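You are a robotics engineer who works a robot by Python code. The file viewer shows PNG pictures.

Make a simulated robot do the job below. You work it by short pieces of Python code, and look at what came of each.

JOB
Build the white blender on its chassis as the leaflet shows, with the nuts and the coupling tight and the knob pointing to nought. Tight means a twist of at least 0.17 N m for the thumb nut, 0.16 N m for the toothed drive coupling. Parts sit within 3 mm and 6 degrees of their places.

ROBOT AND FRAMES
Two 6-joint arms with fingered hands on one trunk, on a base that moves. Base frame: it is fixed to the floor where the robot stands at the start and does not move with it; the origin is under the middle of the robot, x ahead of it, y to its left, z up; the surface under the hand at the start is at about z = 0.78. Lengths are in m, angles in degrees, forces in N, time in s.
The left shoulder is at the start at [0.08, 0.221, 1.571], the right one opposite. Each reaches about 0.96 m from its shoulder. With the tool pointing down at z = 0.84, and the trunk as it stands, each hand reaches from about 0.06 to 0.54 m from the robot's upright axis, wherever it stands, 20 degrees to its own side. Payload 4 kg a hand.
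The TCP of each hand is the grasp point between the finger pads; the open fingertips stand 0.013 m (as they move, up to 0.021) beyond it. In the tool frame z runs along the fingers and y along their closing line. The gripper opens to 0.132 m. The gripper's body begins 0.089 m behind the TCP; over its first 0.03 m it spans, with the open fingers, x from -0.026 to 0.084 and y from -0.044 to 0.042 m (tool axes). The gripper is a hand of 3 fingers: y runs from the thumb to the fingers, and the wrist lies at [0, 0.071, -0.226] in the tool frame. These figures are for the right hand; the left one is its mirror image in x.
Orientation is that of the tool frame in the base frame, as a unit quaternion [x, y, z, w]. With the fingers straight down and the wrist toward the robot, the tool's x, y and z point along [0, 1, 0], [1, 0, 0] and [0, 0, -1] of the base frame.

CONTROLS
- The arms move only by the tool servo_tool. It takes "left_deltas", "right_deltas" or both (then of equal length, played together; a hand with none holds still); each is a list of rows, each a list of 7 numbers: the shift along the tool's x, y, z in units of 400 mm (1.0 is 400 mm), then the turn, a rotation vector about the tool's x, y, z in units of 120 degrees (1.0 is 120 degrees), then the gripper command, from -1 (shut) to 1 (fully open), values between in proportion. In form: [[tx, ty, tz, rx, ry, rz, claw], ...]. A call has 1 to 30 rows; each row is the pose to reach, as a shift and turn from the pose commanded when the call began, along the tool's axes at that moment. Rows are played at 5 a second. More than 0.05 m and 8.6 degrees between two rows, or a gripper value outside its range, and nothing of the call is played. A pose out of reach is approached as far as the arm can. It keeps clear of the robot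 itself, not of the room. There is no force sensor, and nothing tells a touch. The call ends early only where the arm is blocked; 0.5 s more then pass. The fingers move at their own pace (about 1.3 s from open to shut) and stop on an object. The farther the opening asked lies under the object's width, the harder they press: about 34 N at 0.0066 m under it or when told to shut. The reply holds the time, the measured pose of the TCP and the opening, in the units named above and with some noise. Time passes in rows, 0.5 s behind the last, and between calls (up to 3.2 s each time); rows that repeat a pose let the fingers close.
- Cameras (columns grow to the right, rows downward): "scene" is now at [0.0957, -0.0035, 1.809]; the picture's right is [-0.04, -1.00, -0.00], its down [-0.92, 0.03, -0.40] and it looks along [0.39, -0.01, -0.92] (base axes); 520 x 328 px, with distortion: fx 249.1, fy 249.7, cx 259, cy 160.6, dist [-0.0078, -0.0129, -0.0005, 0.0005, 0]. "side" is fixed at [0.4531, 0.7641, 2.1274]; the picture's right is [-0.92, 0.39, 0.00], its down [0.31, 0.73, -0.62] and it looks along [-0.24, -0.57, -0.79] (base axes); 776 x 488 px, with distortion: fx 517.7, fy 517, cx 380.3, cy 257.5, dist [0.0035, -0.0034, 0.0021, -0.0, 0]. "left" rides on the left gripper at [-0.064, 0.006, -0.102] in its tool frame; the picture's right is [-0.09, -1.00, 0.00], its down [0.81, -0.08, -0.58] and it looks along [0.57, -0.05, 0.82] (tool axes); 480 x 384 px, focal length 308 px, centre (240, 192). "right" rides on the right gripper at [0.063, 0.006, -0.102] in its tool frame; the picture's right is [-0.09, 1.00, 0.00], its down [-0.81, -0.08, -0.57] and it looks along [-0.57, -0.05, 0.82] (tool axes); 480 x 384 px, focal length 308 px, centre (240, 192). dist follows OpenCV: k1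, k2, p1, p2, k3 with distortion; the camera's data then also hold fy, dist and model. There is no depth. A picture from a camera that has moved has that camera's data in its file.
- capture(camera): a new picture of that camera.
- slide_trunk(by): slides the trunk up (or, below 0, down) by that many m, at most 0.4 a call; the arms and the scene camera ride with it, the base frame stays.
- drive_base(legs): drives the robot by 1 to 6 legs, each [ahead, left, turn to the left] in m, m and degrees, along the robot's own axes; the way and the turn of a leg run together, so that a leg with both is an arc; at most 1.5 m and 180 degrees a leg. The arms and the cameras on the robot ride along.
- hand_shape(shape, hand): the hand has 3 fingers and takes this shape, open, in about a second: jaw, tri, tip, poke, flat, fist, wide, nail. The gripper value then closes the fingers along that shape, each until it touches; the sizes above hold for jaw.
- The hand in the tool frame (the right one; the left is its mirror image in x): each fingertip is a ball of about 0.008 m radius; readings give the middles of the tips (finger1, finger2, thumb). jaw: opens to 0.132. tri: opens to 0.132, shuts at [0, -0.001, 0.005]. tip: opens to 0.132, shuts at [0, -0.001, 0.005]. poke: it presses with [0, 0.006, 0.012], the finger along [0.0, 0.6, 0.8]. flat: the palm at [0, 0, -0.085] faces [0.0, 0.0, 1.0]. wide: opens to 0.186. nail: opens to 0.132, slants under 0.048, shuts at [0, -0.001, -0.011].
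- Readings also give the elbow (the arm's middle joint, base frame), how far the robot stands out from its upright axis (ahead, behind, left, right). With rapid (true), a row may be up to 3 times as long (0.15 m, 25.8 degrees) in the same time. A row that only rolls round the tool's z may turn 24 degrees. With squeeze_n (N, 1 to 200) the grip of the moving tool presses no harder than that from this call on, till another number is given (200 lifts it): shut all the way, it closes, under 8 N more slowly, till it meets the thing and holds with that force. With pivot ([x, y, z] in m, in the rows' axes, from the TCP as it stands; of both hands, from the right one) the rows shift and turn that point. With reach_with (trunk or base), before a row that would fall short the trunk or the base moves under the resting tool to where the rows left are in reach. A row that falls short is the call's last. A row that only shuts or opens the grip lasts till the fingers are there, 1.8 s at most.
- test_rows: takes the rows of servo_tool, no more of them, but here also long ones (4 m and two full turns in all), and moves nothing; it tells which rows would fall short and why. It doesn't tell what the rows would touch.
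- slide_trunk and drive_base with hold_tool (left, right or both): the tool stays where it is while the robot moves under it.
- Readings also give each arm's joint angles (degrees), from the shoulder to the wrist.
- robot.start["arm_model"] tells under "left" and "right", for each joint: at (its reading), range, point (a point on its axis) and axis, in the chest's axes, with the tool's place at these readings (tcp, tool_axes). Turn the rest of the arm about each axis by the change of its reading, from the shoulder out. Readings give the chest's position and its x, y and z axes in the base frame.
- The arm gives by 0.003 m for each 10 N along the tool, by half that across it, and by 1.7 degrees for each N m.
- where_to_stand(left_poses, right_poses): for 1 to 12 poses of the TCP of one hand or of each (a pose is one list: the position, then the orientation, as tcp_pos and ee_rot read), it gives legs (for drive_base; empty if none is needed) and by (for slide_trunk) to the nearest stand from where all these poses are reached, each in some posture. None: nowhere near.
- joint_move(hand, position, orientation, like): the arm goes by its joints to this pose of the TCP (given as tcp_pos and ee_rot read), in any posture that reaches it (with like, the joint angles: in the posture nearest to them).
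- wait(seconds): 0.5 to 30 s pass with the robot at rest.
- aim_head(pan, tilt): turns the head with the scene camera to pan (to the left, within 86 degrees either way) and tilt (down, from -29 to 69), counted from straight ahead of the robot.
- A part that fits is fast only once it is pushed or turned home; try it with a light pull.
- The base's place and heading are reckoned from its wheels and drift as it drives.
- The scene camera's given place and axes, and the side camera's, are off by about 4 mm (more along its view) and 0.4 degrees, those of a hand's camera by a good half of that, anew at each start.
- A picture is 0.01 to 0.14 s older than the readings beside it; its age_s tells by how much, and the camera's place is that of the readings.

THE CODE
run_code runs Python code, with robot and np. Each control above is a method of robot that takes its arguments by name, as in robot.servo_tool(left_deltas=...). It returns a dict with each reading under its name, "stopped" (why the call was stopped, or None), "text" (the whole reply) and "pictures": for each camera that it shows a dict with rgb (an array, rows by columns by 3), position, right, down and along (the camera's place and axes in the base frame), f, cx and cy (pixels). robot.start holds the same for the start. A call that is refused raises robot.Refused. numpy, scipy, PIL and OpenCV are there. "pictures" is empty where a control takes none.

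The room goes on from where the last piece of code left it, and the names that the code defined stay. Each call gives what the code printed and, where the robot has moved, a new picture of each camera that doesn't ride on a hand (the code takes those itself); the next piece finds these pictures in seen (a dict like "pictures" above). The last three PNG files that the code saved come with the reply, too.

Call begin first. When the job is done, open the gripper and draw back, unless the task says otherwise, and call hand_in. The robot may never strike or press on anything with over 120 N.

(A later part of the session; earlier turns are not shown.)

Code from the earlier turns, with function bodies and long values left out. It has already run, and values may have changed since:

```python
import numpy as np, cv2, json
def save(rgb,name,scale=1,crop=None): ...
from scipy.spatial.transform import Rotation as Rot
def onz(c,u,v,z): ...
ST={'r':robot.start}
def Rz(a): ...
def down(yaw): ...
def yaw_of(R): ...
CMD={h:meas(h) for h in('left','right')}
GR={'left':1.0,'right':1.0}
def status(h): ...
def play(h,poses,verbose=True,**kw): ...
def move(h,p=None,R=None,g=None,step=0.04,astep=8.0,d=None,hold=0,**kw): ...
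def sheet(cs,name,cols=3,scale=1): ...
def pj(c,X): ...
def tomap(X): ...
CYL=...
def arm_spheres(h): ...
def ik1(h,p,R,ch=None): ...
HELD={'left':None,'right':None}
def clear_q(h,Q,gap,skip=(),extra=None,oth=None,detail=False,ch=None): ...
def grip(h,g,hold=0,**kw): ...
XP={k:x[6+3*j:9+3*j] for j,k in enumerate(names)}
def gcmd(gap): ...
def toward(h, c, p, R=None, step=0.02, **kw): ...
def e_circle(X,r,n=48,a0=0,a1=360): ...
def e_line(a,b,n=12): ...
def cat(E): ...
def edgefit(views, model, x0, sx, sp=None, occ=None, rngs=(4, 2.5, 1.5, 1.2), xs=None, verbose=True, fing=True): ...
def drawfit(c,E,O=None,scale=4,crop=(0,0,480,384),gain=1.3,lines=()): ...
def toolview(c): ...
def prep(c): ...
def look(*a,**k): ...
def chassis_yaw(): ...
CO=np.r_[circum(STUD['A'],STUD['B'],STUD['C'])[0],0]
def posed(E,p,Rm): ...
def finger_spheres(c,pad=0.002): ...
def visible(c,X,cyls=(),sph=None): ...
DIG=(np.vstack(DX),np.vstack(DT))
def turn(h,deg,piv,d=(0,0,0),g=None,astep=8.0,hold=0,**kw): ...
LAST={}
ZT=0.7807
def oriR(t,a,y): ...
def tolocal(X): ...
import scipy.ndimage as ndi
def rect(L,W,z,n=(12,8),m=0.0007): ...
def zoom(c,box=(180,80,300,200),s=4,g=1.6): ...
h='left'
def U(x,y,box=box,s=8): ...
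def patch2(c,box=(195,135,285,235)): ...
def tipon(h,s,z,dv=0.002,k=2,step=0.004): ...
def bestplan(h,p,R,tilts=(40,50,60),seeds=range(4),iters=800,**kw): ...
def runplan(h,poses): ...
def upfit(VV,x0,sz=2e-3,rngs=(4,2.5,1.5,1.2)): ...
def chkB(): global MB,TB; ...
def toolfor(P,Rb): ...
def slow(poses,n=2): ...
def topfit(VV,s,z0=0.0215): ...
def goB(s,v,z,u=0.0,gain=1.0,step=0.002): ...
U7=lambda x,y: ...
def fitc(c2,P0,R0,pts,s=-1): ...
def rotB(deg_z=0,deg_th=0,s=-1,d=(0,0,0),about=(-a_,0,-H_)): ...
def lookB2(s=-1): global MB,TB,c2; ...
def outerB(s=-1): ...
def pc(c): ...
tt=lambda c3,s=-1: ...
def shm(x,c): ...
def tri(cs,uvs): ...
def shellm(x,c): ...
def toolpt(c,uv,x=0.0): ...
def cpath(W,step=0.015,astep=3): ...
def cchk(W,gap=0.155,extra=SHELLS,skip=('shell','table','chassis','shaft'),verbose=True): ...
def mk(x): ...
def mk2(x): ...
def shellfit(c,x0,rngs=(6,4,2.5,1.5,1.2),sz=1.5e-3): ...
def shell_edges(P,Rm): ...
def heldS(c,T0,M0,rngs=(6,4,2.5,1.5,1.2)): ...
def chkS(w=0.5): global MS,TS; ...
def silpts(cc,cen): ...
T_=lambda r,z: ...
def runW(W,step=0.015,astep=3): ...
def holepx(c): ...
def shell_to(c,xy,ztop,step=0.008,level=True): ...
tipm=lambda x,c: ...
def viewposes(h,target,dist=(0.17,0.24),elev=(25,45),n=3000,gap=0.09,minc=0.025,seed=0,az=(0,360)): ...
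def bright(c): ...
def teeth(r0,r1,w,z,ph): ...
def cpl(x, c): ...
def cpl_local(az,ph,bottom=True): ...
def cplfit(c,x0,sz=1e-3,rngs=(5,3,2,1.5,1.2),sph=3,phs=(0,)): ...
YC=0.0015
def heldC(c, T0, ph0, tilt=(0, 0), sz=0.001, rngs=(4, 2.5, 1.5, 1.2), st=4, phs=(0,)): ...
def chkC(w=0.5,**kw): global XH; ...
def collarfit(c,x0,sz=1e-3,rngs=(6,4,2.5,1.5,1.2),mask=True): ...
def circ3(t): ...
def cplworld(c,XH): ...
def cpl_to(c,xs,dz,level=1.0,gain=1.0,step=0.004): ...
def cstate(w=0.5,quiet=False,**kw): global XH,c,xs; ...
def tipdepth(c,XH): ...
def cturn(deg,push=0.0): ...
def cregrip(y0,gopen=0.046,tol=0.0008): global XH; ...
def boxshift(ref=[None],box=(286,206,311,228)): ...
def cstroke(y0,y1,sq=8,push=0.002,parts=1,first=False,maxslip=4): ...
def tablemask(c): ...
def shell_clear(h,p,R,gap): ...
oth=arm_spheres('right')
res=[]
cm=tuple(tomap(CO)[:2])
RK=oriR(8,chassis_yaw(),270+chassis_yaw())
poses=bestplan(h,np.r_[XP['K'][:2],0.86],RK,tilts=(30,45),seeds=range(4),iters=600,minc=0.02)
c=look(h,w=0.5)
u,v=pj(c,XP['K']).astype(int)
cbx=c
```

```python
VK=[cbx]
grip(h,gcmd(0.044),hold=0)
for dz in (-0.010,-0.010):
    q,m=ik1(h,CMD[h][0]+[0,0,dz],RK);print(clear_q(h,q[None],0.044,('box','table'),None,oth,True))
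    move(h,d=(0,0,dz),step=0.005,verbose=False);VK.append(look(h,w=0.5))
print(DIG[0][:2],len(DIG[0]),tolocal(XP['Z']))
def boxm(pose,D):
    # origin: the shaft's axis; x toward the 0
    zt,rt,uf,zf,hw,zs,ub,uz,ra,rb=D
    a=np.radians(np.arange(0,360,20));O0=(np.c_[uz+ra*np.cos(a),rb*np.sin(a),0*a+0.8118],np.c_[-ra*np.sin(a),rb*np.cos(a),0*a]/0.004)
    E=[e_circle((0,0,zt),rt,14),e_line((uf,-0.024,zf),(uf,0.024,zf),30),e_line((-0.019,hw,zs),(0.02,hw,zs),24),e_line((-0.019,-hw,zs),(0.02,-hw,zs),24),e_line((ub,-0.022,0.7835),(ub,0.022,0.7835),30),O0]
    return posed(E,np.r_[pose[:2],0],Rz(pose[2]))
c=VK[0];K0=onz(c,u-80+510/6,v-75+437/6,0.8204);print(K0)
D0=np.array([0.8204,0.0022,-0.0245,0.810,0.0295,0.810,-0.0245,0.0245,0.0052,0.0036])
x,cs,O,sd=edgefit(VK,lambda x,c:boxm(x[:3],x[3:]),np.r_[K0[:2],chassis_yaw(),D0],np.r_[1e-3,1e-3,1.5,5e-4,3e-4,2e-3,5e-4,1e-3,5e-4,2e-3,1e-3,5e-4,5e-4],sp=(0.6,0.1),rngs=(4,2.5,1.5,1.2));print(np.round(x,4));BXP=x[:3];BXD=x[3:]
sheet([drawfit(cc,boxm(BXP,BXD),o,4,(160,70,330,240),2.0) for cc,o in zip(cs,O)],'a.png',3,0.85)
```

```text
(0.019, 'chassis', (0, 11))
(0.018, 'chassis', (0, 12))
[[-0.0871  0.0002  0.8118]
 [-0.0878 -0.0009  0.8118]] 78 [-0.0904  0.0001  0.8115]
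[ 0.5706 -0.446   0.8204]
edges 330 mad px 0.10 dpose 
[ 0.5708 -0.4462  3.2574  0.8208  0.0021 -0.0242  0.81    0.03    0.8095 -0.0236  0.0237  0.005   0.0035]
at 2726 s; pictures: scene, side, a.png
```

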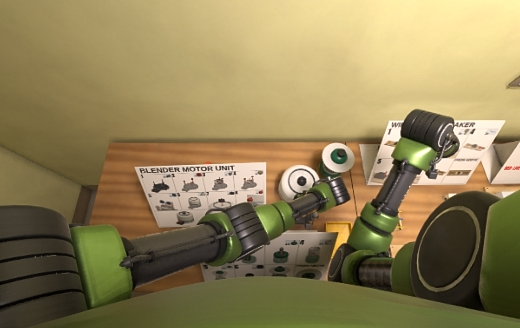

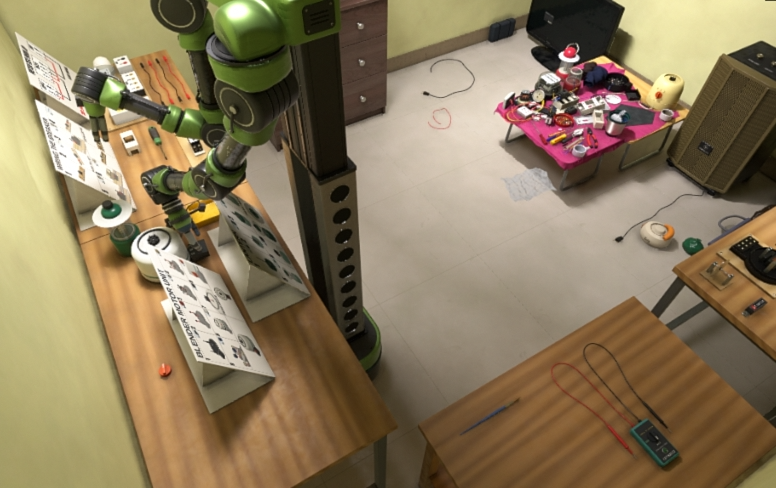

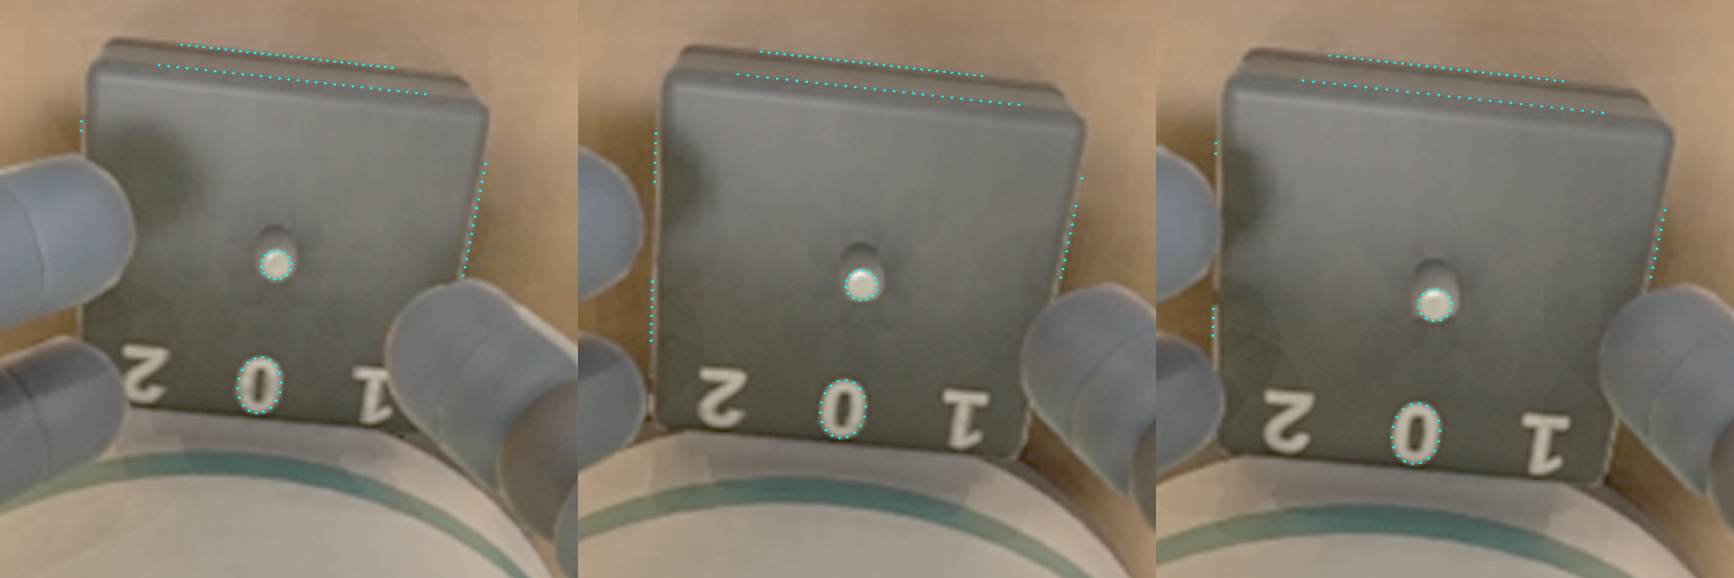

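```python
XK=np.array([0.746,-0.053])
for yw in range(0,360,15):
    o=[]
    for t,a in((0,0),(8,-85),(15,0),(15,180)):
        R=oriR(t,a,yw);q,m=ik1(h,np.r_[XK,0.798],R);o.append((round(float(m)),)+clear_q(h,q[None],0.03,('table',),None,None,True)[:2])
    print(yw,o)
```

```text
0 [(-99, 0.005, 'fixed'), (-99, 0.008, 'fixed'), (-99, -0.009, 'fixed'), (22, -0.005, 'fixed')]
15 [(-99, 0.005, 'fixed'), (-99, 0.007, 'fixed'), (-99, -0.011, 'fixed'), (22, -0.006, 'fixed')]
30 [(-99, 0.007, 'fixed'), (7, 0.008, 'fixed'), (-99, -0.008, 'fixed'), (23, -0.008, 'fixed')]
45 [(12, 0.016, 'fixed'), (17, 0.018, 'fixed'), (-99, -0.007, 'fixed'), (25, -0.016, 'fixed')]
60 [(20, 0.021, 'fixed'), (25, 0.018, 'fixed'), (-99, -0.001, 'fixed'), (29, -0.026, 'fixed')]
75 [(27, 0.005, 'fixed'), (31, 0.004, 'fixed'), (-99, 0.005, 'fixed'), (34, -0.041, 'fixed')]
90 [(33, -0.008, 'fixed'), (37, -0.007, 'fixed'), (-99, 0.011, 'fixed'), (41, -0.04, 'fixed')]
105 [(38, -0.02, 'fixed'), (42, -0.021, 'fixed'), (13, 0.022, 'fixed'), (48, -0.042, 'fixed')]
120 [(43, -0.035, 'fixed'), (47, -0.034, 'fixed'), (26, 0.009, 'fixed'), (50, -0.053, 'fixed')]
135 [(47, -0.04, 'fixed'), (50, -0.034, 'fixed'), (33, -0.004, 'fixed'), (52, -0.043, 'fixed')]
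150 [(50, -0.04, 'fixed'), (47, -0.044, 'fixed'), (39, -0.008, 'fixed'), (54, -0.049, 'fixed')]
165 [(35, -0.048, 'fixed'), (23, -0.052, 'fixed'), (24, -0.017, 'fixed'), (55, -0.056, 'fixed')]
180 [(6, -0.053, 'fixed'), (-7, -0.054, 'fixed'), (1, -0.02, 'fixed'), (30, -0.057, 'fixed')]
195 [(11, -0.05, 'fixed'), (24, -0.051, 'fixed'), (8, -0.022, 'fixed'), (24, -0.06, 'fixed')]
210 [(39, -0.049, 'fixed'), (49, -0.051, 'fixed'), (30, -0.017, 'fixed'), (56, -0.057, 'fixed')]
225 [(50, -0.043, 'fixed'), (47, -0.042, 'fixed'), (37, -0.008, 'fixed'), (55, -0.053, 'fixed')]
240 [(47, -0.033, 'fixed'), (42, -0.039, 'fixed'), (31, -0.001, 'fixed'), (53, -0.045, 'fixed')]
255 [(43, -0.034, 'fixed'), (37, -0.039, 'fixed'), (21, 0.013, 'fixed'), (52, -0.048, 'fixed')]
270 [(38, -0.02, 'fixed'), (31, -0.023, 'fixed'), (2, 0.024, 'fixed'), (49, -0.05, 'fixed')]
285 [(32, -0.005, 'fixed'), (25, -0.008, 'fixed'), (-99, 0.016, 'fixed'), (42, -0.037, 'fixed')]
300 [(26, 0.008, 'fixed'), (17, 0.008, 'fixed'), (-99, 0.009, 'fixed'), (35, -0.034, 'fixed')]
315 [(18, 0.024, 'fixed'), (7, 0.028, 'fixed'), (-99, 0.003, 'fixed'), (30, -0.025, 'fixed')]
330 [(10, 0.017, 'fixed'), (-99, 0.02, 'fixed'), (-99, -0.002, 'fixed'), (26, -0.016, 'fixed')]
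345 [(-99, 0.008, 'fixed'), (-99, 0.014, 'fixed'), (-99, -0.008, 'fixed'), (23, -0.008, 'fixed')]
at 2726 s; pictures: none, as the robot has not moved
```

```python
move(h,d=(0,0,0.02),step=0.01,verbose=False);grip(h,gcmd(0.03),hold=0)
for z in (0.80,0.82,0.84):
    q,m=ik1(h,np.r_[XK,z],down(315));print(round(float(m)),clear_q(h,q[None],0.05,('table',),None,None,True))
poses=bestplan(h,np.r_[XK,0.84],down(315),tilts=(30,45),seeds=range(4),iters=600,minc=0.02)
print([np.round(x[0],2).tolist() for x in poses[::2]])
runplan(h,slow(poses));grip(h,gcmd(0.055),hold=0)
c=look(h,w=0.5);VN=[c];save(c['rgb'],'a.png',2);u,v=pj(c,np.r_[XK,0.79]).astype(int);save(zoom(c,(u-55,v-55,u+55,v+55),8,1.4),'b.png')
```

```text
20 (0.024, 'fixed', (0, 41))
18 (0.026, 'fixed', (0, 41))
14 (0.031, 'fixed', (0, 31))
plan left: 23 rows, clear (0.019, 'chassis', (0, 11)) goal q [  -9.   20.    0.   52.  -27. -101.  -43.] max tilt 39
[[0.57, -0.47, 0.87], [0.6, -0.49, 0.92], [0.64, -0.47, 0.95], [0.7, -0.45, 0.97], [0.74, -0.41, 0.95], [0.76, -0.35, 0.92], [0.77, -0.28, 0.9], [0.77, -0.22, 0.88], [0.77, -0.16, 0.86], [0.74, -0.1, 0.85], [0.74, -0.07, 0.84], [0.75, -0.05, 0.84]]
at 2741 s; pictures: scene, side, a.png, b.png
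```

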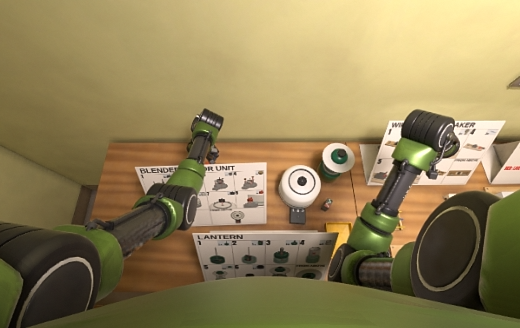

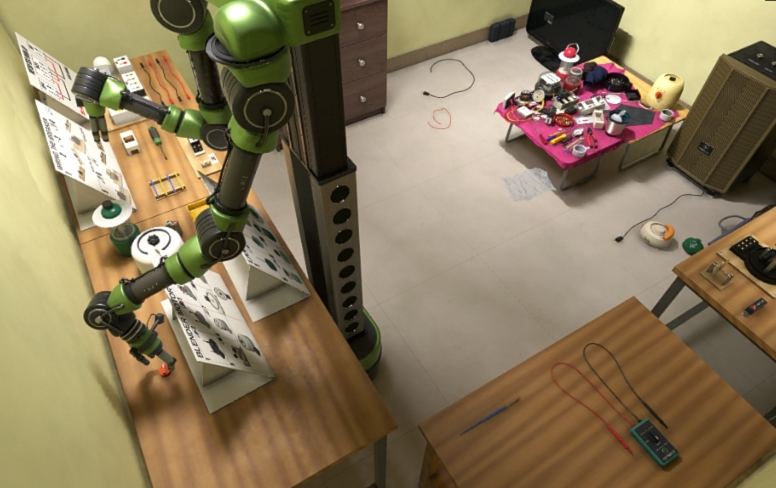

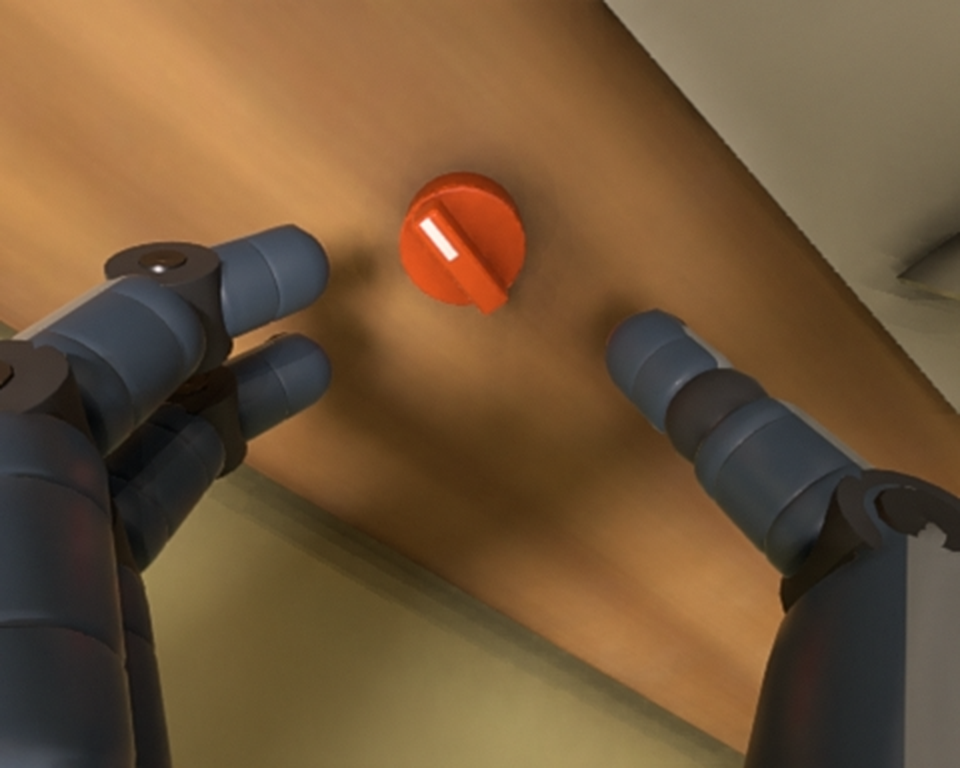

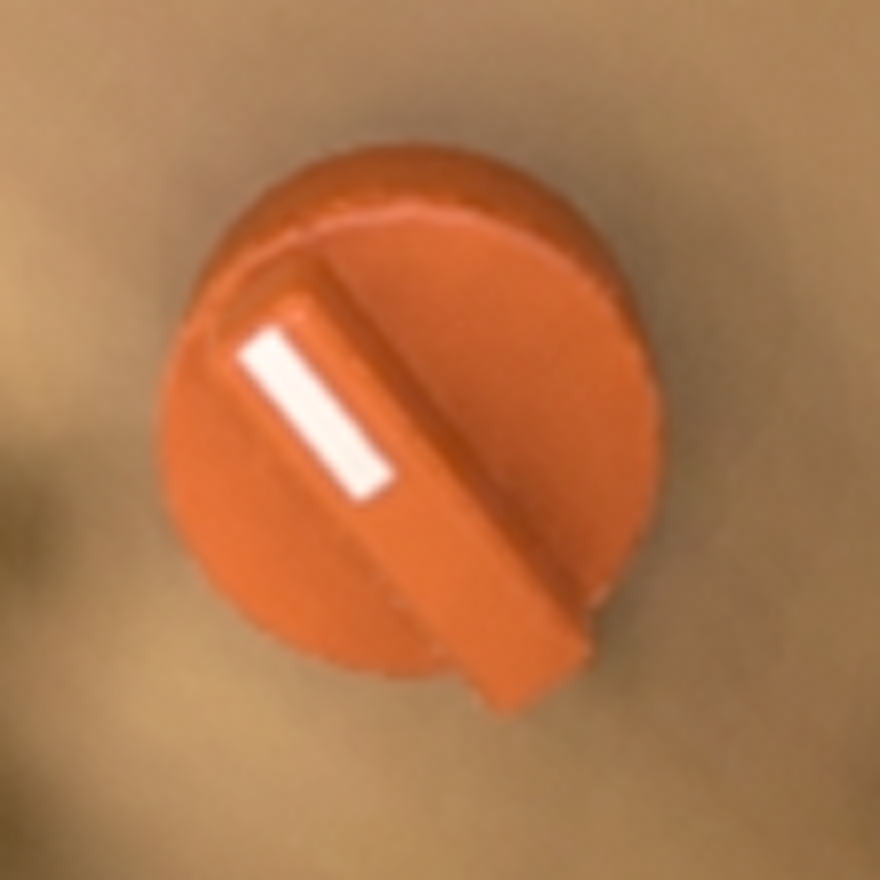

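```python
R=down(315)
for p in (np.r_[XK,0.82]+R[:,1]*0.0,np.r_[XK,0.825]-R[:,0]*0.012+R[:,1]*0.03):
    q,m=ik1(h,p,R);cl=clear_q(h,q[None],0.055,('table',),None,None,True);print(round(float(m)),cl)
    if cl[0]>0.015 and m>5: move(h,p,R,step=0.01,verbose=False);VN.append(look(h,w=0.5))
def whitemark(c):
    a=c['rgb'].astype(float);red=(a[...,0]>a[...,1]*2.2)&(a[...,0]>70);red=ndi.binary_fill_holes(ndi.binary_closing(red,iterations=3));m=red&(a[...,2]>0.5*a[...,0]);lab,n=ndi.label(m);i=1+np.argmax([(lab==k).sum() for k in range(1,n+1)]);yy,xx=np.nonzero(lab==i)
    w,V_=np.linalg.eigh(np.cov(xx,yy));return np.array([xx.mean(),yy.mean()])+0.5,V_[:,1],np.sqrt(12*w)
W_=[whitemark(cc) for cc in VN];print(W_)
Xm,cost=tri(VN,[w[0] for w in W_]);print(Xm,cost)
def knob_local(az,D):
    r,hb,hf,L,W,mx,ml,mw=D   # origin: centre of the fin's top
    return [e_circle((0,0,-hf),r,60),e_circle((0,0,-hf-hb),r,24,az-60,az+60)]+posed(rect(ml,mw,0,(8,3),0.0005),np.array([mx,0,0]),np.eye(3))+rect(L,W,-0.0005,(14,3),0.001)
def knobm(P,yaw,D,c): return posed(knob_local(np.degrees(np.arctan2(*(c['position'][:2]-P[:2])[::-1]))-yaw,D),P,Rz(yaw))
cc=VN[0];m0=onz(cc,*W_[0][0],Xm[2]);m1=onz(cc,*(W_[0][0]+10*W_[0][1]*-np.sign(W_[0][1][1])),Xm[2]);yw=np.degrees(np.arctan2(*(m1-m0)[1::-1]));print(yw)
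P0=Xm-Rz(yw)@[0.0085,0,0];KD0=np.array([0.016,0.012,Xm[2]-ZT-0.012,0.031,0.007,0.0085,0.011,0.003])
x,cs,O,sd=edgefit(VN,lambda x,c:knobm(x[:3],x[3],x[4:],c),np.r_[P0,yw,KD0],np.r_[2e-3,2e-3,1e-3,3,1e-3,2e-3,2e-3,1e-3,1e-3,1e-3,1e-3,5e-4],sp=(0.4,0.05),rngs=(5,3,2,1.5,1.2));print(np.round(x,4));KX=x[:4];KD=x[4:]
L=[]
for cc in cs:
    u,v=pj(cc,KX[:3]-[0,0,0.01]).astype(int);L.append(drawfit(cc,knobm(KX[:3],KX[3],KD,cc),None,5,(u-55,v-55,u+55,v+55),1.3))
sheet(L,'a.png',3)
```

```text
18 (0.026, 'fixed', (0, 41))
18 (0.022, 'fixed', (0, 31))
[(array([219.3389, 119.6074]), array([0.6348, 0.7727]), array([ 6.1194, 24.2831])), (array([216.0819, 138.7034]), array([0.6514, 0.7587]), array([ 6.5914, 26.7163])), (array([282.2574, 164.4412]), array([0.6016, 0.7988]), array([ 6.1702, 22.0388]))]
[ 0.7468 -0.0633  0.8042] 0.7063605430993586
-92.26415929800163
edges 343 mad px 0.09 dpose 
[  0.7473  -0.0546   0.8039 -92.3433   0.016    0.0116   0.0108   0.0286   0.0082   0.0085   0.0118   0.0031]
at 2744 s; pictures: scene, side, a.png
```

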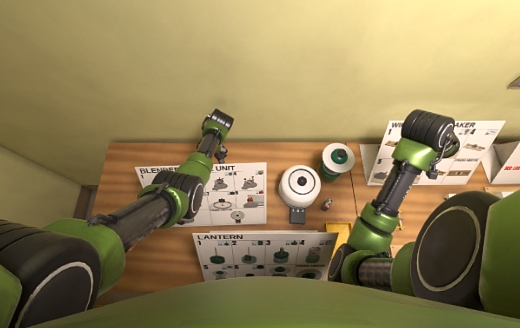

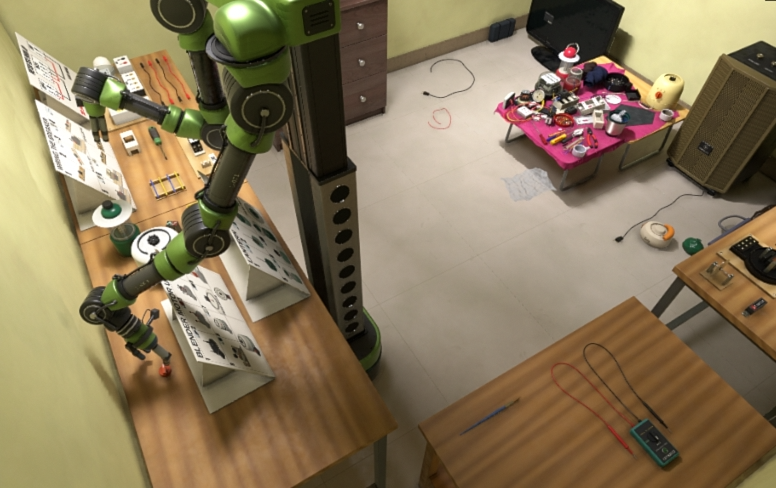

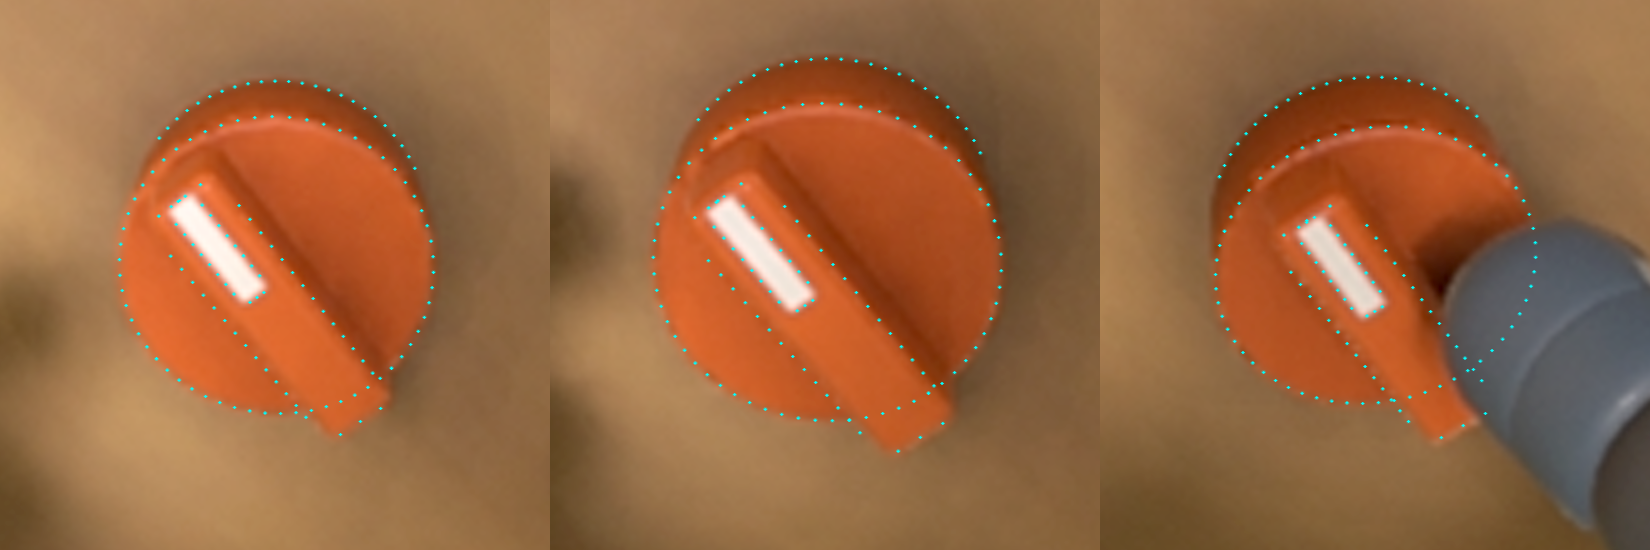

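```python
def knobfit(c,x0,sz=1e-3,rngs=(5,3,2,1.5,1.2),fing=True):
    x,cs,O,sd=edgefit([c],lambda x,c:knobm(x[:3],x[3],KD,c),np.array(x0,float),[2e-3,2e-3,sz,4],rngs=rngs,verbose=False,fing=fing)
    u,v=pj(c,x[:3]-[0,0,0.01]).astype(int);LAST['im']=drawfit(c,knobm(x[:3],x[3],KD,c),O[0],4,(u-65,v-65,u+65,v+65),1.3);LAST['n']=O[0][2].sum();return x
R=down(315);xk=KX.copy();HK=0.0232
move(h,np.r_[xk[:2],0.822]-R[:,1]*YC,R,step=0.01,verbose=False);grip(h,gcmd(0.048),hold=0)
for dz in (0.008,0.0):
    c=look(h,w=0.5);xk=knobfit(c,xk);print(np.round(xk,4),LAST['n'],np.round(c['tR'].T@(xk[:3]-c['tp'])*1000,1))
    toward(h,c,xk[:3]+[0,0,-HK+0.0138+dz]-R[:,1]*YC,R,step=0.004)
c=look(h,w=0.5);xk=knobfit(c,xk);T=c['tR'].T@(xk[:3]-c['tp']);print(np.round(xk,4),LAST['n'],np.round(T*1000,1));i1=LAST['im']
e=T-[0,YC,0.0138-HK]
if np.linalg.norm(e)>0.001: move(h,d=R@e*0.8,verbose=False)
r=grip(h,gcmd(0.019),hold=4,squeeze_n=8);print(r['left_finger_gap'],r['left_fingertips'])
move(h,d=(0,0,0.012),step=0.004,verbose=False)
c=look(h,w=0.5);xk=knobfit(c,np.r_[c['tp']+c['tR']@[0,YC,0.0138-HK],xk[3]]);TK=c['tR'].T@(xk[:3]-c['tp']);print(np.round(xk,4),LAST['n'],np.round(TK*1000,1));YK=xk[3]-yaw_of(c['tR'])
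sheet([i1,LAST['im']],'a.png',2)
```

```text
[  0.7468  -0.0544   0.8037 -92.5659] 121 [-0.2  2.2 20.1]
[  0.7469  -0.0549   0.8039 -92.154 ] 122 [-0.4  1.3 -3.4]
[  0.7468  -0.0549   0.804  -92.2571] 122 [-0.1  1.  -9.2]
0.0282 [[-0.0115, 0.0208, 0.0056], [0.012, 0.0204, 0.0047], [0.0006, -0.02, 0.0035]]
[  0.7491  -0.0553   0.8158 -91.5226] 93 [ 0.   2.  -9.6]
at 2754 s; pictures: scene, side, a.png
```

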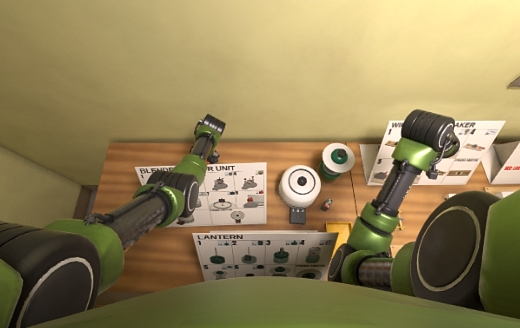

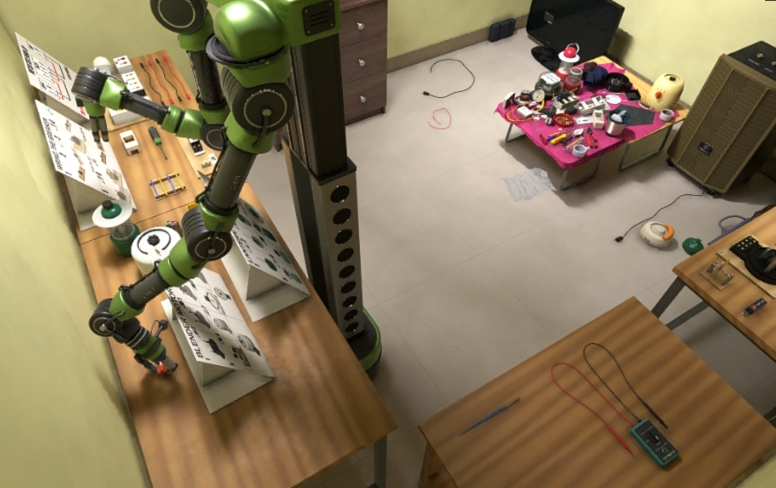

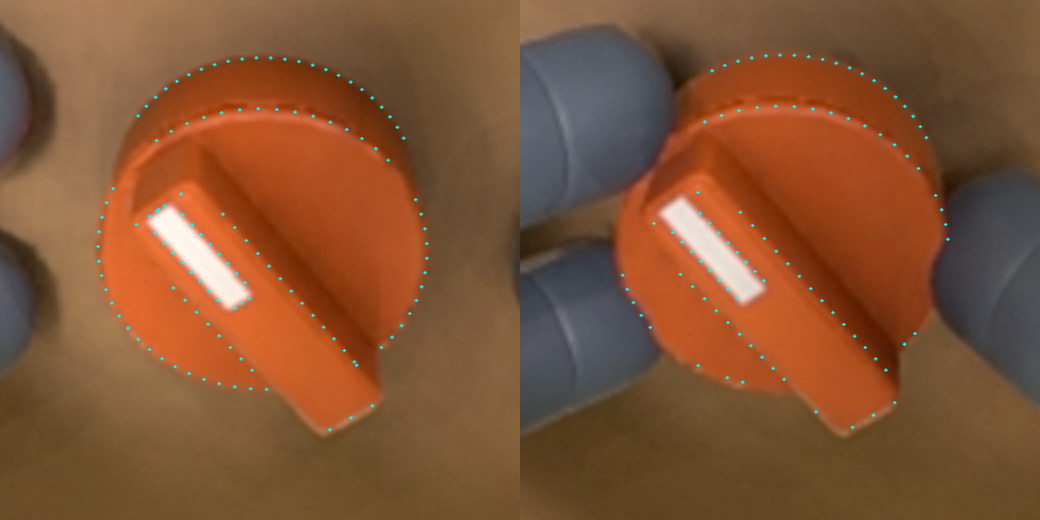

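```python
print(YK%360)
SP=np.array([0.60,0.22])
for yw in (150,140,130,60,13,3,-7):
    for z in (0.795,0.84):
        q,m=ik1(h,np.r_[SP,z],down(yw));print(yw,z,round(float(m)),clear_q(h,q[None],0.05,('table',),None,None,True),np.round(q))
HELD[h]=np.array([[0,0.0015,0.005,0.018]])
move(h,d=(0,0,0.025),step=0.01,verbose=False)
poses=bestplan(h,np.r_[SP,0.835],down(145),tilts=(20,35),seeds=range(4),iters=600,minc=0.02)
print([np.round(x[0],2).tolist() for x in poses[::2]])
```

```text
313.3554006685848
150 0.795 40 (0.076, 'fixed', (0, 20)) [ 49.  12.   0.  55.  43. -71.  76.]
150 0.84 37 (0.072, 'fixed', (0, 28)) [ 49.   8.   0.  68.  41. -78.  82.]
140 0.795 36 (0.071, 'fixed', (0, 20)) [ 49.  15.   0.  51.  41. -77.  68.]
140 0.84 31 (0.074, 'fixed', (0, 27)) [ 49.  11.   0.  65.  40. -84.  75.]
130 0.795 32 (0.066, 'fixed', (0, 21)) [ 49.  17.   0.  47.  38. -81.  61.]
130 0.84 26 (0.074, 'fixed', (0, 27)) [ 49.  13.   0.  62.  38. -89.  67.]
60 0.795 -99 (0.069, 'fixed', (0, 20)) [ 41.  37.   0.  12.   6. -89.   7.]
60 0.84 6 (0.068, 'fixed', (0, 24)) [  41.   24.    0.   46.    7. -109.   10.]
13 0.795 11 (0.034, 'fixed', (0, 41)) [ 35.  30.   0.  26. -19. -92. -25.]
13 0.84 9 (0.041, 'fixed', (0, 42)) [  35.   21.    0.   49.  -20. -106.  -30.]
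3 0.795 16 (0.022, 'fixed', (0, 41)) [ 34.  27.   0.  31. -24. -91. -33.]
3 0.84 12 (0.031, 'fixed', (0, 42)) [  34.   20.    0.   52.  -25. -103.  -38.]
-7 0.795 21 (0.011, 'fixed', (0, 41)) [ 33.  24.   0.  36. -29. -90. -41.]
-7 0.84 15 (0.021, 'fixed', (0, 42)) [  33.   18.    0.   55.  -29. -100.  -47.]
plan left: 27 rows, clear (0.016, 'table', (0, 35)) goal q [ 49.  10.   0.  65.  40. -81.  78.] max tilt 20
[[0.75, -0.04, 0.84], [0.76, -0.01, 0.84], [0.77, 0.01, 0.85], [0.77, 0.04, 0.85], [0.77, 0.07, 0.85], [0.77, 0.09, 0.85], [0.76, 0.12, 0.85], [0.74, 0.14, 0.86], [0.73, 0.16, 0.86], [0.71, 0.18, 0.86], [0.68, 0.2, 0.85], [0.65, 0.21, 0.85], [0.62, 0.22, 0.84], [0.6, 0.22, 0.84]]
at 2755 s; pictures: scene, side
```

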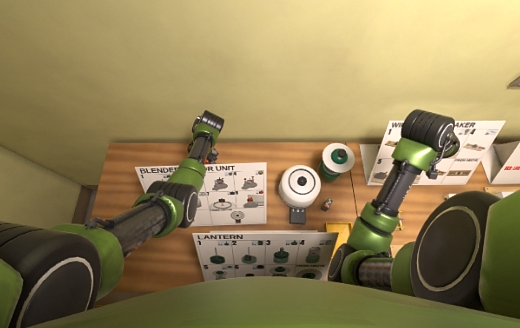

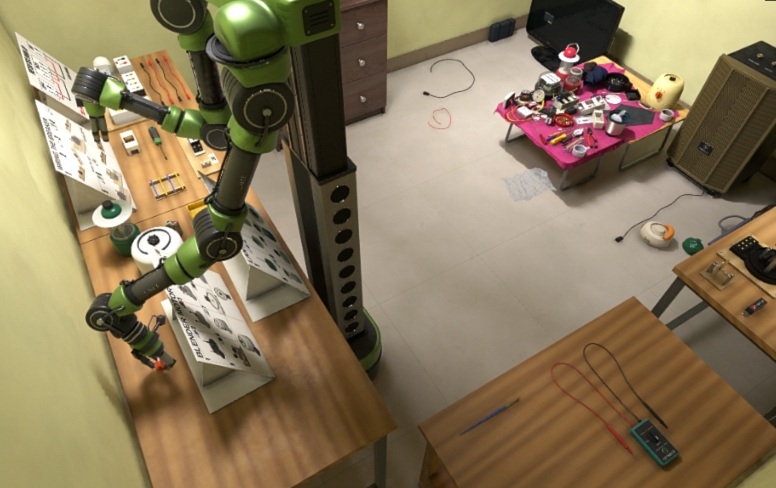

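```python
SP=np.array([0.57,0.245])
for yw,z in ((145,0.795),(8,0.805),(8,0.84)):
    q,m=ik1(h,np.r_[SP,z],down(yw));print(yw,z,round(float(m)),clear_q(h,q[None],0.05,('table',),None,None,True),np.round(q))
runplan(h,slow(poses));R=down(145);move(h,np.r_[SP,0.81],R,step=0.01,verbose=False)
c=look(h,w=0.5);xk=knobfit(c,np.r_[c['tp']+c['tR']@TK,yaw_of(c['tR'])+YK]);TK=c['tR'].T@(xk[:3]-c['tp']);print(np.round(xk,4),LAST['n'],np.round(TK*1000,1));i1=LAST['im']
move(h,d=(0,0,ZT+HK-xk[2]-0.0002),step=0.003,verbose=False)
c=look(h,w=0.5);xk=knobfit(c,np.r_[c['tp']+c['tR']@TK,xk[3]]);print(np.round(xk,4),np.round(c['tR'].T@(xk[:3]-c['tp'])*1000,1),np.round((c['tp']-CMD[h][0])*1000,1))
grip(h,gcmd(0.048),hold=1);HELD[h]=None;move(h,d=(0,0,0.035),step=0.007,verbose=False)
c=look(h,w=0.5);xk=knobfit(c,np.r_[xk[:2],ZT+HK,xk[3]]);print(np.round(xk,4),LAST['n'])
sheet([i1,LAST['im']],'a.png',2)
```

```text
145 0.795 36 (0.1, 'fixed', (0, 22)) [ 55.  15.   0.  51.  41. -77.  68.]
8 0.805 21 (0.05, 'fixed', (0, 41)) [ 39.  25.   0.  37. -24. -94. -34.]
8 0.84 12 (0.053, 'fixed', (0, 34)) [  39.   20.    0.   52.  -25. -103.  -39.]
[ 0.5679  0.2447  0.8186 93.7298] 91 [ 0.2  2.2 -9.3]
[ 0.5658  0.2449  0.8058 93.3463] [-0.   2.3 -9.8] [-2.3 -1.4  0.9]
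[ 0.5659  0.2441  0.8021 92.7875] 107
at 2777 s; pictures: scene, side, a.png
```

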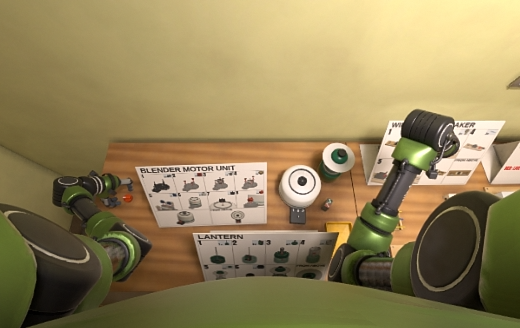

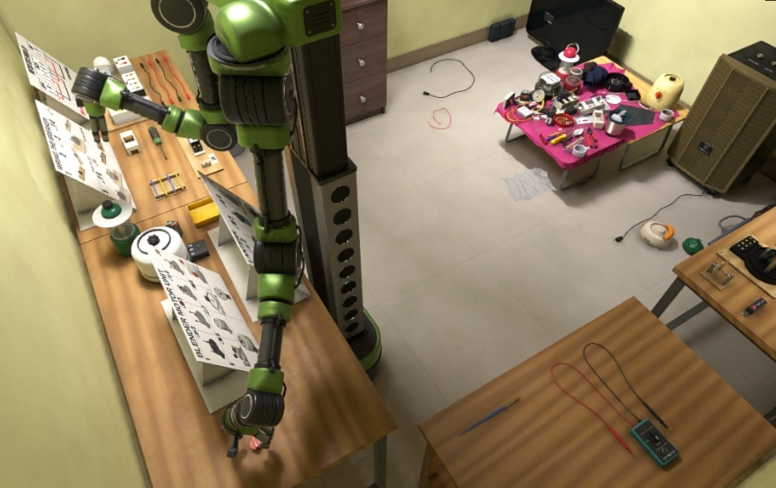

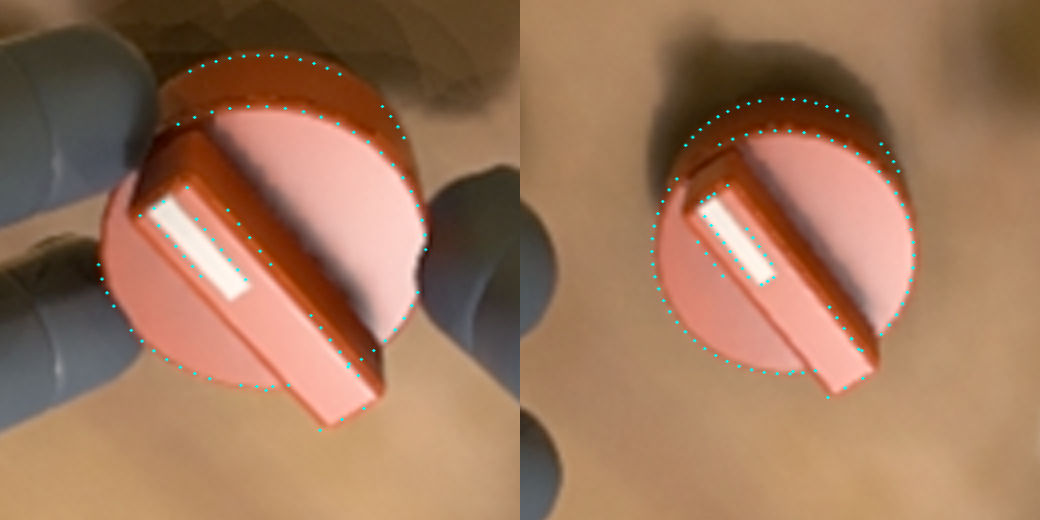

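```python
grip(h,gcmd(0.026),hold=0)
xk[2]=ZT+HK;TL=5
R=oriR(TL,xk[3],xk[3]-90)
CYL['knob']=(tuple(tomap(xk[:3])[:2]),0.016,0.805)
poses=bestplan(h,xk[:3]+[0,0,0.04],R,tilts=(20,35),seeds=range(3),iters=400,minc=0.015);runplan(h,poses);del CYL['knob']
# tip centres 19.8 mm (lower finger) over the table
GZ=lambda R:0.0198-HK+max((R@np.array(t))[2]*-1 for t in([0.012,0.012,0.0052],[-0.012,0.012,0.0052]))
print(GZ(R))
for dz in (0.02,0.008,0.0):
    c=look(h,w=0.5);xk=knobfit(c,xk,sz=0.7e-3);print(np.round(xk,4),LAST['n'],np.round(c['tR'].T@(xk[:3]-c['tp'])*1000,1))
    R=oriR(TL,xk[3],xk[3]-90);toward(h,c,xk[:3]+[0,0,GZ(R)+dz],R,step=0.004)
c=look(h,w=0.5);xk=knobfit(c,xk,sz=0.7e-3);print(np.round(xk,4),LAST['n'],np.round(c['tR'].T@(xk[:3]-c['tp'])*1000,1))
for t in c['tips']: print('  tip in knob',np.round(Rz(xk[3]).T@(c['tp']+c['tR']@t-xk[:3])*1000,1))
save(LAST['im'],'a.png',1.5)
```

```text
plan left: 21 rows, clear (0.013, 'knob', (0, 9)) goal q [  40.   21.    0.   51.  -26. -104.  -47.] max tilt 18
0.0028260813430489784
[ 0.5663  0.244   0.8034 96.5457] 121 [ 2.9 -1.4 39. ]
[ 0.5663  0.2445  0.8042 96.379 ] 107 [ 2.2  0.9 22.4]
[ 0.566   0.2444  0.8043 97.1609] 104 [ 1.6  0.5 10.8]
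[ 0.5664  0.2439  0.8042 97.6529] 92 [ 1.3 -0.5  2.2]
  tip in knob [-14.1 -21.2  -1.8]
  tip in knob [ 10.4 -21.2  -4.1]
  tip in knob [-1.4 21.5 -2. ]
at 2790 s; pictures: scene, side, a.png
```

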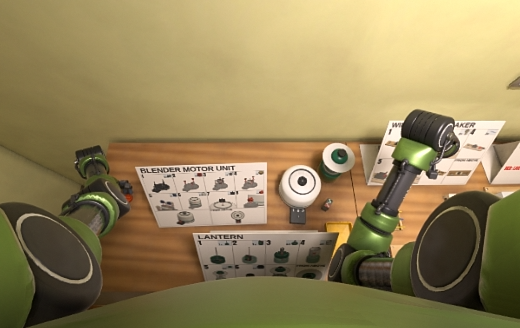

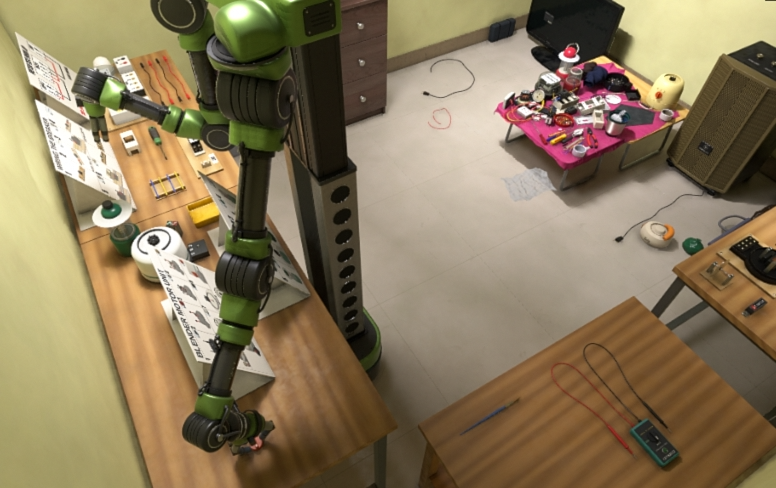

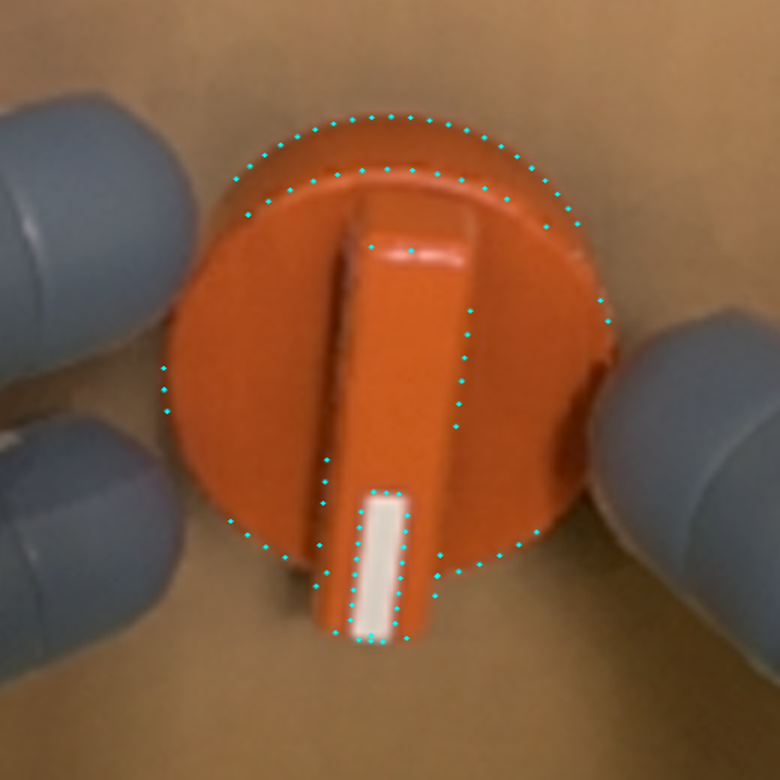

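```python
move(h,d=Rz(xk[3])@[0.0015,0,-0.001],verbose=False)
r=grip(h,gcmd(0.001),hold=4,squeeze_n=8);print(r['left_finger_gap'],r['left_fingertips'])
def heldK(c,T0,M0,st=3,sz=0.8e-3,rngs=(4,2.5,1.5,1.2)):
    tc=prep(toolview(c));tc.pop('tips');g=lambda x:M0@Rot.from_rotvec(np.radians(x[3:])).as_matrix();az=np.degrees(np.arctan2(*(M0.T@(tc['position']-T0))[1::-1]))
    E0=posed(knob_local(az,KD),T0,M0);keep=visible(tc,cat(E0)[0],(),finger_spheres(toolview(c),-0.0005)[[0,1,2,18,19,20,36,37,38]])
    def m(x,c): X,Tn=cat(posed(knob_local(az,KD),x[:3],g(x)));return [(X[keep],Tn[keep])]
    x,cs,O,sd=edgefit([tc],m,np.r_[T0,0,0,0],[1.5e-3,1.5e-3,sz,st,st,4],rngs=rngs,verbose=False)
    u,v=pj(tc,x[:3]-g(x)[:,2]*0.01).astype(int);LAST['im']=drawfit(tc,m(x,tc),O[0],4,(u-65,v-65,u+65,v+65),1.3);LAST['n']=O[0][2].sum();return x[:3],g(x)
def chkK(w=0.5,**kw):
    global TK,MK,c
    c=look(h,w=w);TK,MK=heldK(c,TK,MK,**kw);Mw=c['tR']@MK
    print('T',np.round(TK*1000,1),'axis',np.round(np.degrees(Mw[:2,2]),1),'yaw %.1f'%np.degrees(np.arctan2(Mw[1,0],Mw[0,0])),'rel %.1f'%np.degrees(np.arctan2(MK[1,0],MK[0,0])),LAST['n'],'gap',ST['r'][h+'_finger_gap'],[np.round(MK.T@(t-TK)*1000,1).tolist() for t in c['tips']])
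c=look(h,w=0.5);TK=c['tR'].T@(xk[:3]-c['tp']);MK=c['tR'].T@Rz(xk[3]);chkK();i1=LAST['im']
move(h,d=(0,0,0.012),step=0.003,verbose=False);chkK();i2=LAST['im'];chkK(w=10)
sheet([i1,i2,LAST['im']],'a.png',3)
```

```text
0.0133 [[-0.0128, 0.0141, 0.0058], [0.0118, 0.015, 0.005], [0.0002, -0.0162, 0.0039]]
T [-1.  -1.1  1.8] axis [-1.   0.1] yaw 96.3 rel 1.1 86 gap 0.0138 [[-11.8, -15.4, -3.2], [12.8, -15.8, -4.5], [0.8, 15.2, -1.9]]
T [-0.8 -1.2  2.3] axis [-0.9  0.2] yaw 96.1 rel 1.4 90 gap 0.0138 [[-11.9, -15.5, -2.7], [12.7, -15.8, -4.0], [0.5, 15.1, -1.4]]
T [-0.8 -1.2  2.4] axis [-1.   0.3] yaw 96.0 rel 1.4 89 gap 0.0138 [[-11.9, -15.5, -2.6], [12.7, -15.8, -3.9], [0.5, 15.1, -1.3]]
at 2805 s; pictures: scene, side, a.png
```

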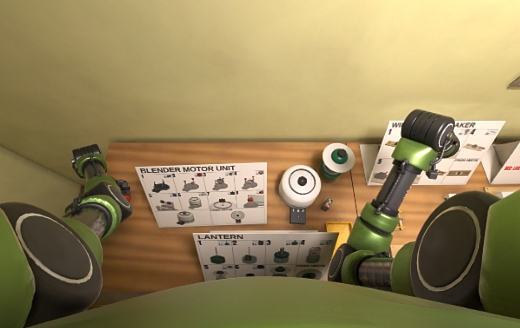

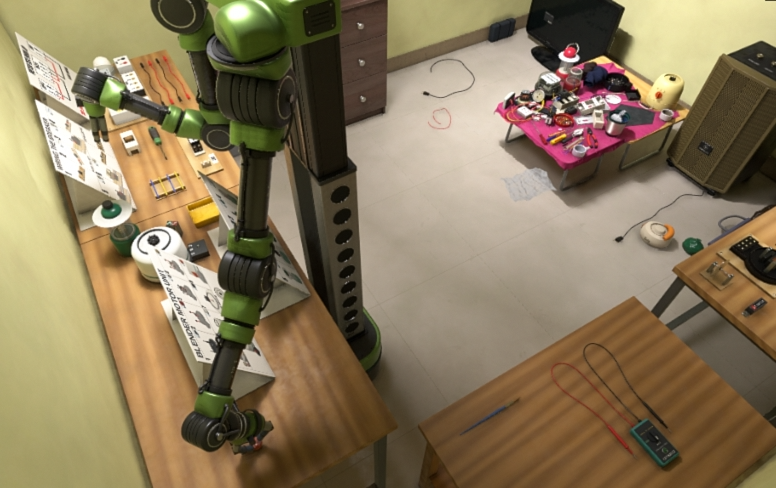

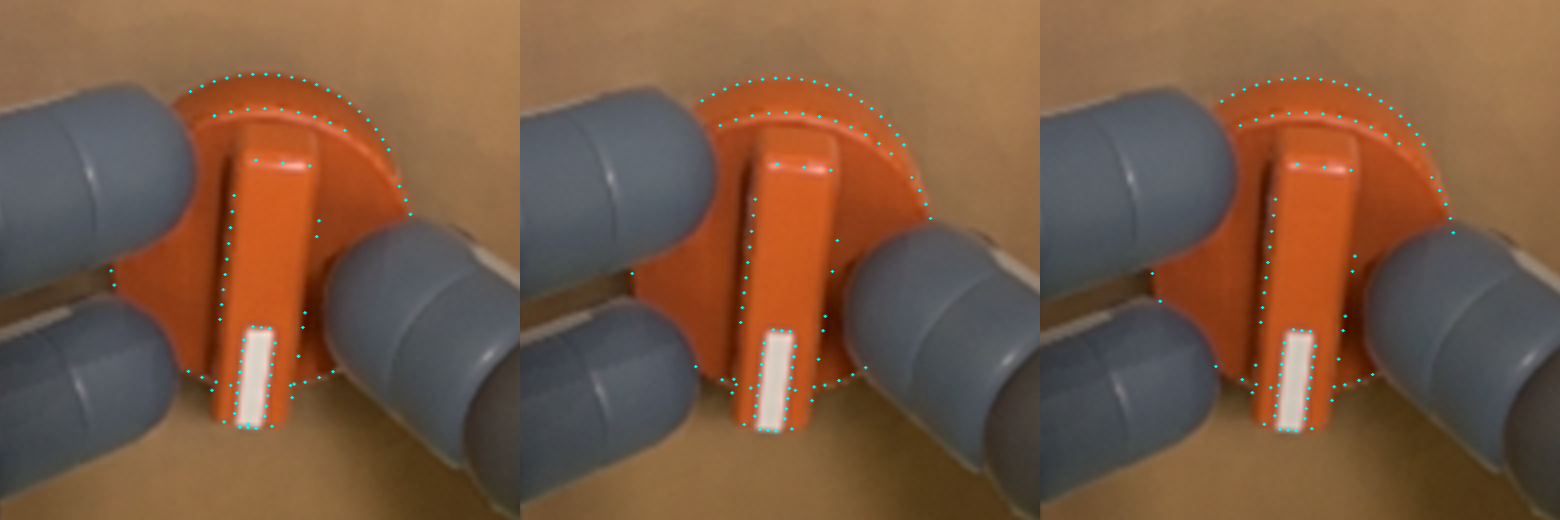

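```python
p,R=CMD[h];play(h,[(p+np.array(d),R,GR[h]) for d in [(0,0,0.02),(0,0,0),(0.02,0,0.005),(0,0,0),(0,0.02,0.005),(0,0,0),(0,0,0.025),(0,0,0)]],verbose=False);chkK()
turn(h,24,(0,0,0));turn(h,-24,(0,0,0));chkK()
def knob_tool(z,xy=None,yaw=None):
    # tool pose for the knob's underside z over the shaft's tip
    Rk=Rz(BXP[2] if yaw is None else yaw);R=Rk@MK.T;return np.r_[BXP[:2] if xy is None else xy,0.8208+z+HK]-R@TK,R
HELD[h]=np.array([[0,0,0.016,0.018]]);oth=arm_spheres('right')
for z in (0.012,0.005,-0.009):
    p,R=knob_tool(z);q,m=ik1(h,p,R);print(np.round(p,3),round(float(m),1),clear_q(h,q[None],0.014,('box','table'),HELD[h],oth,True),clear_q(h,q[None],0.014,tuple(CYL)+('table',),HELD[h],oth,True))
```

```text
T [-1.  -1.7  2.2] axis [-1.3 -0.4] yaw 96.4 rel 0.8 92 gap 0.0131 [[-11.9, -15.9, -2.9], [12.6, -15.8, -4.5], [0.8, 14.6, -1.4]]
T [-0.5 -1.7  2.5] axis [-1.7  0.5] yaw 97.0 rel 0.5 94 gap 0.0131 [[-12.4, -15.8, -2.8], [12.1, -15.9, -3.9], [0.5, 14.6, -1.0]]
[ 0.572 -0.448  0.858] 4.7 (0.018, 'chassis', (0, 10)) (0.019, 'fixed', (0, 34))
[ 0.572 -0.448  0.851] 6.4 (0.017, 'chassis', (0, 11)) (0.018, 'fixed', (0, 34))
[ 0.572 -0.448  0.837] 10.3 (0.014, 'fixed', (0, 34)) (0.014, 'fixed', (0, 34))
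at 2810 s; pictures: scene, side
```

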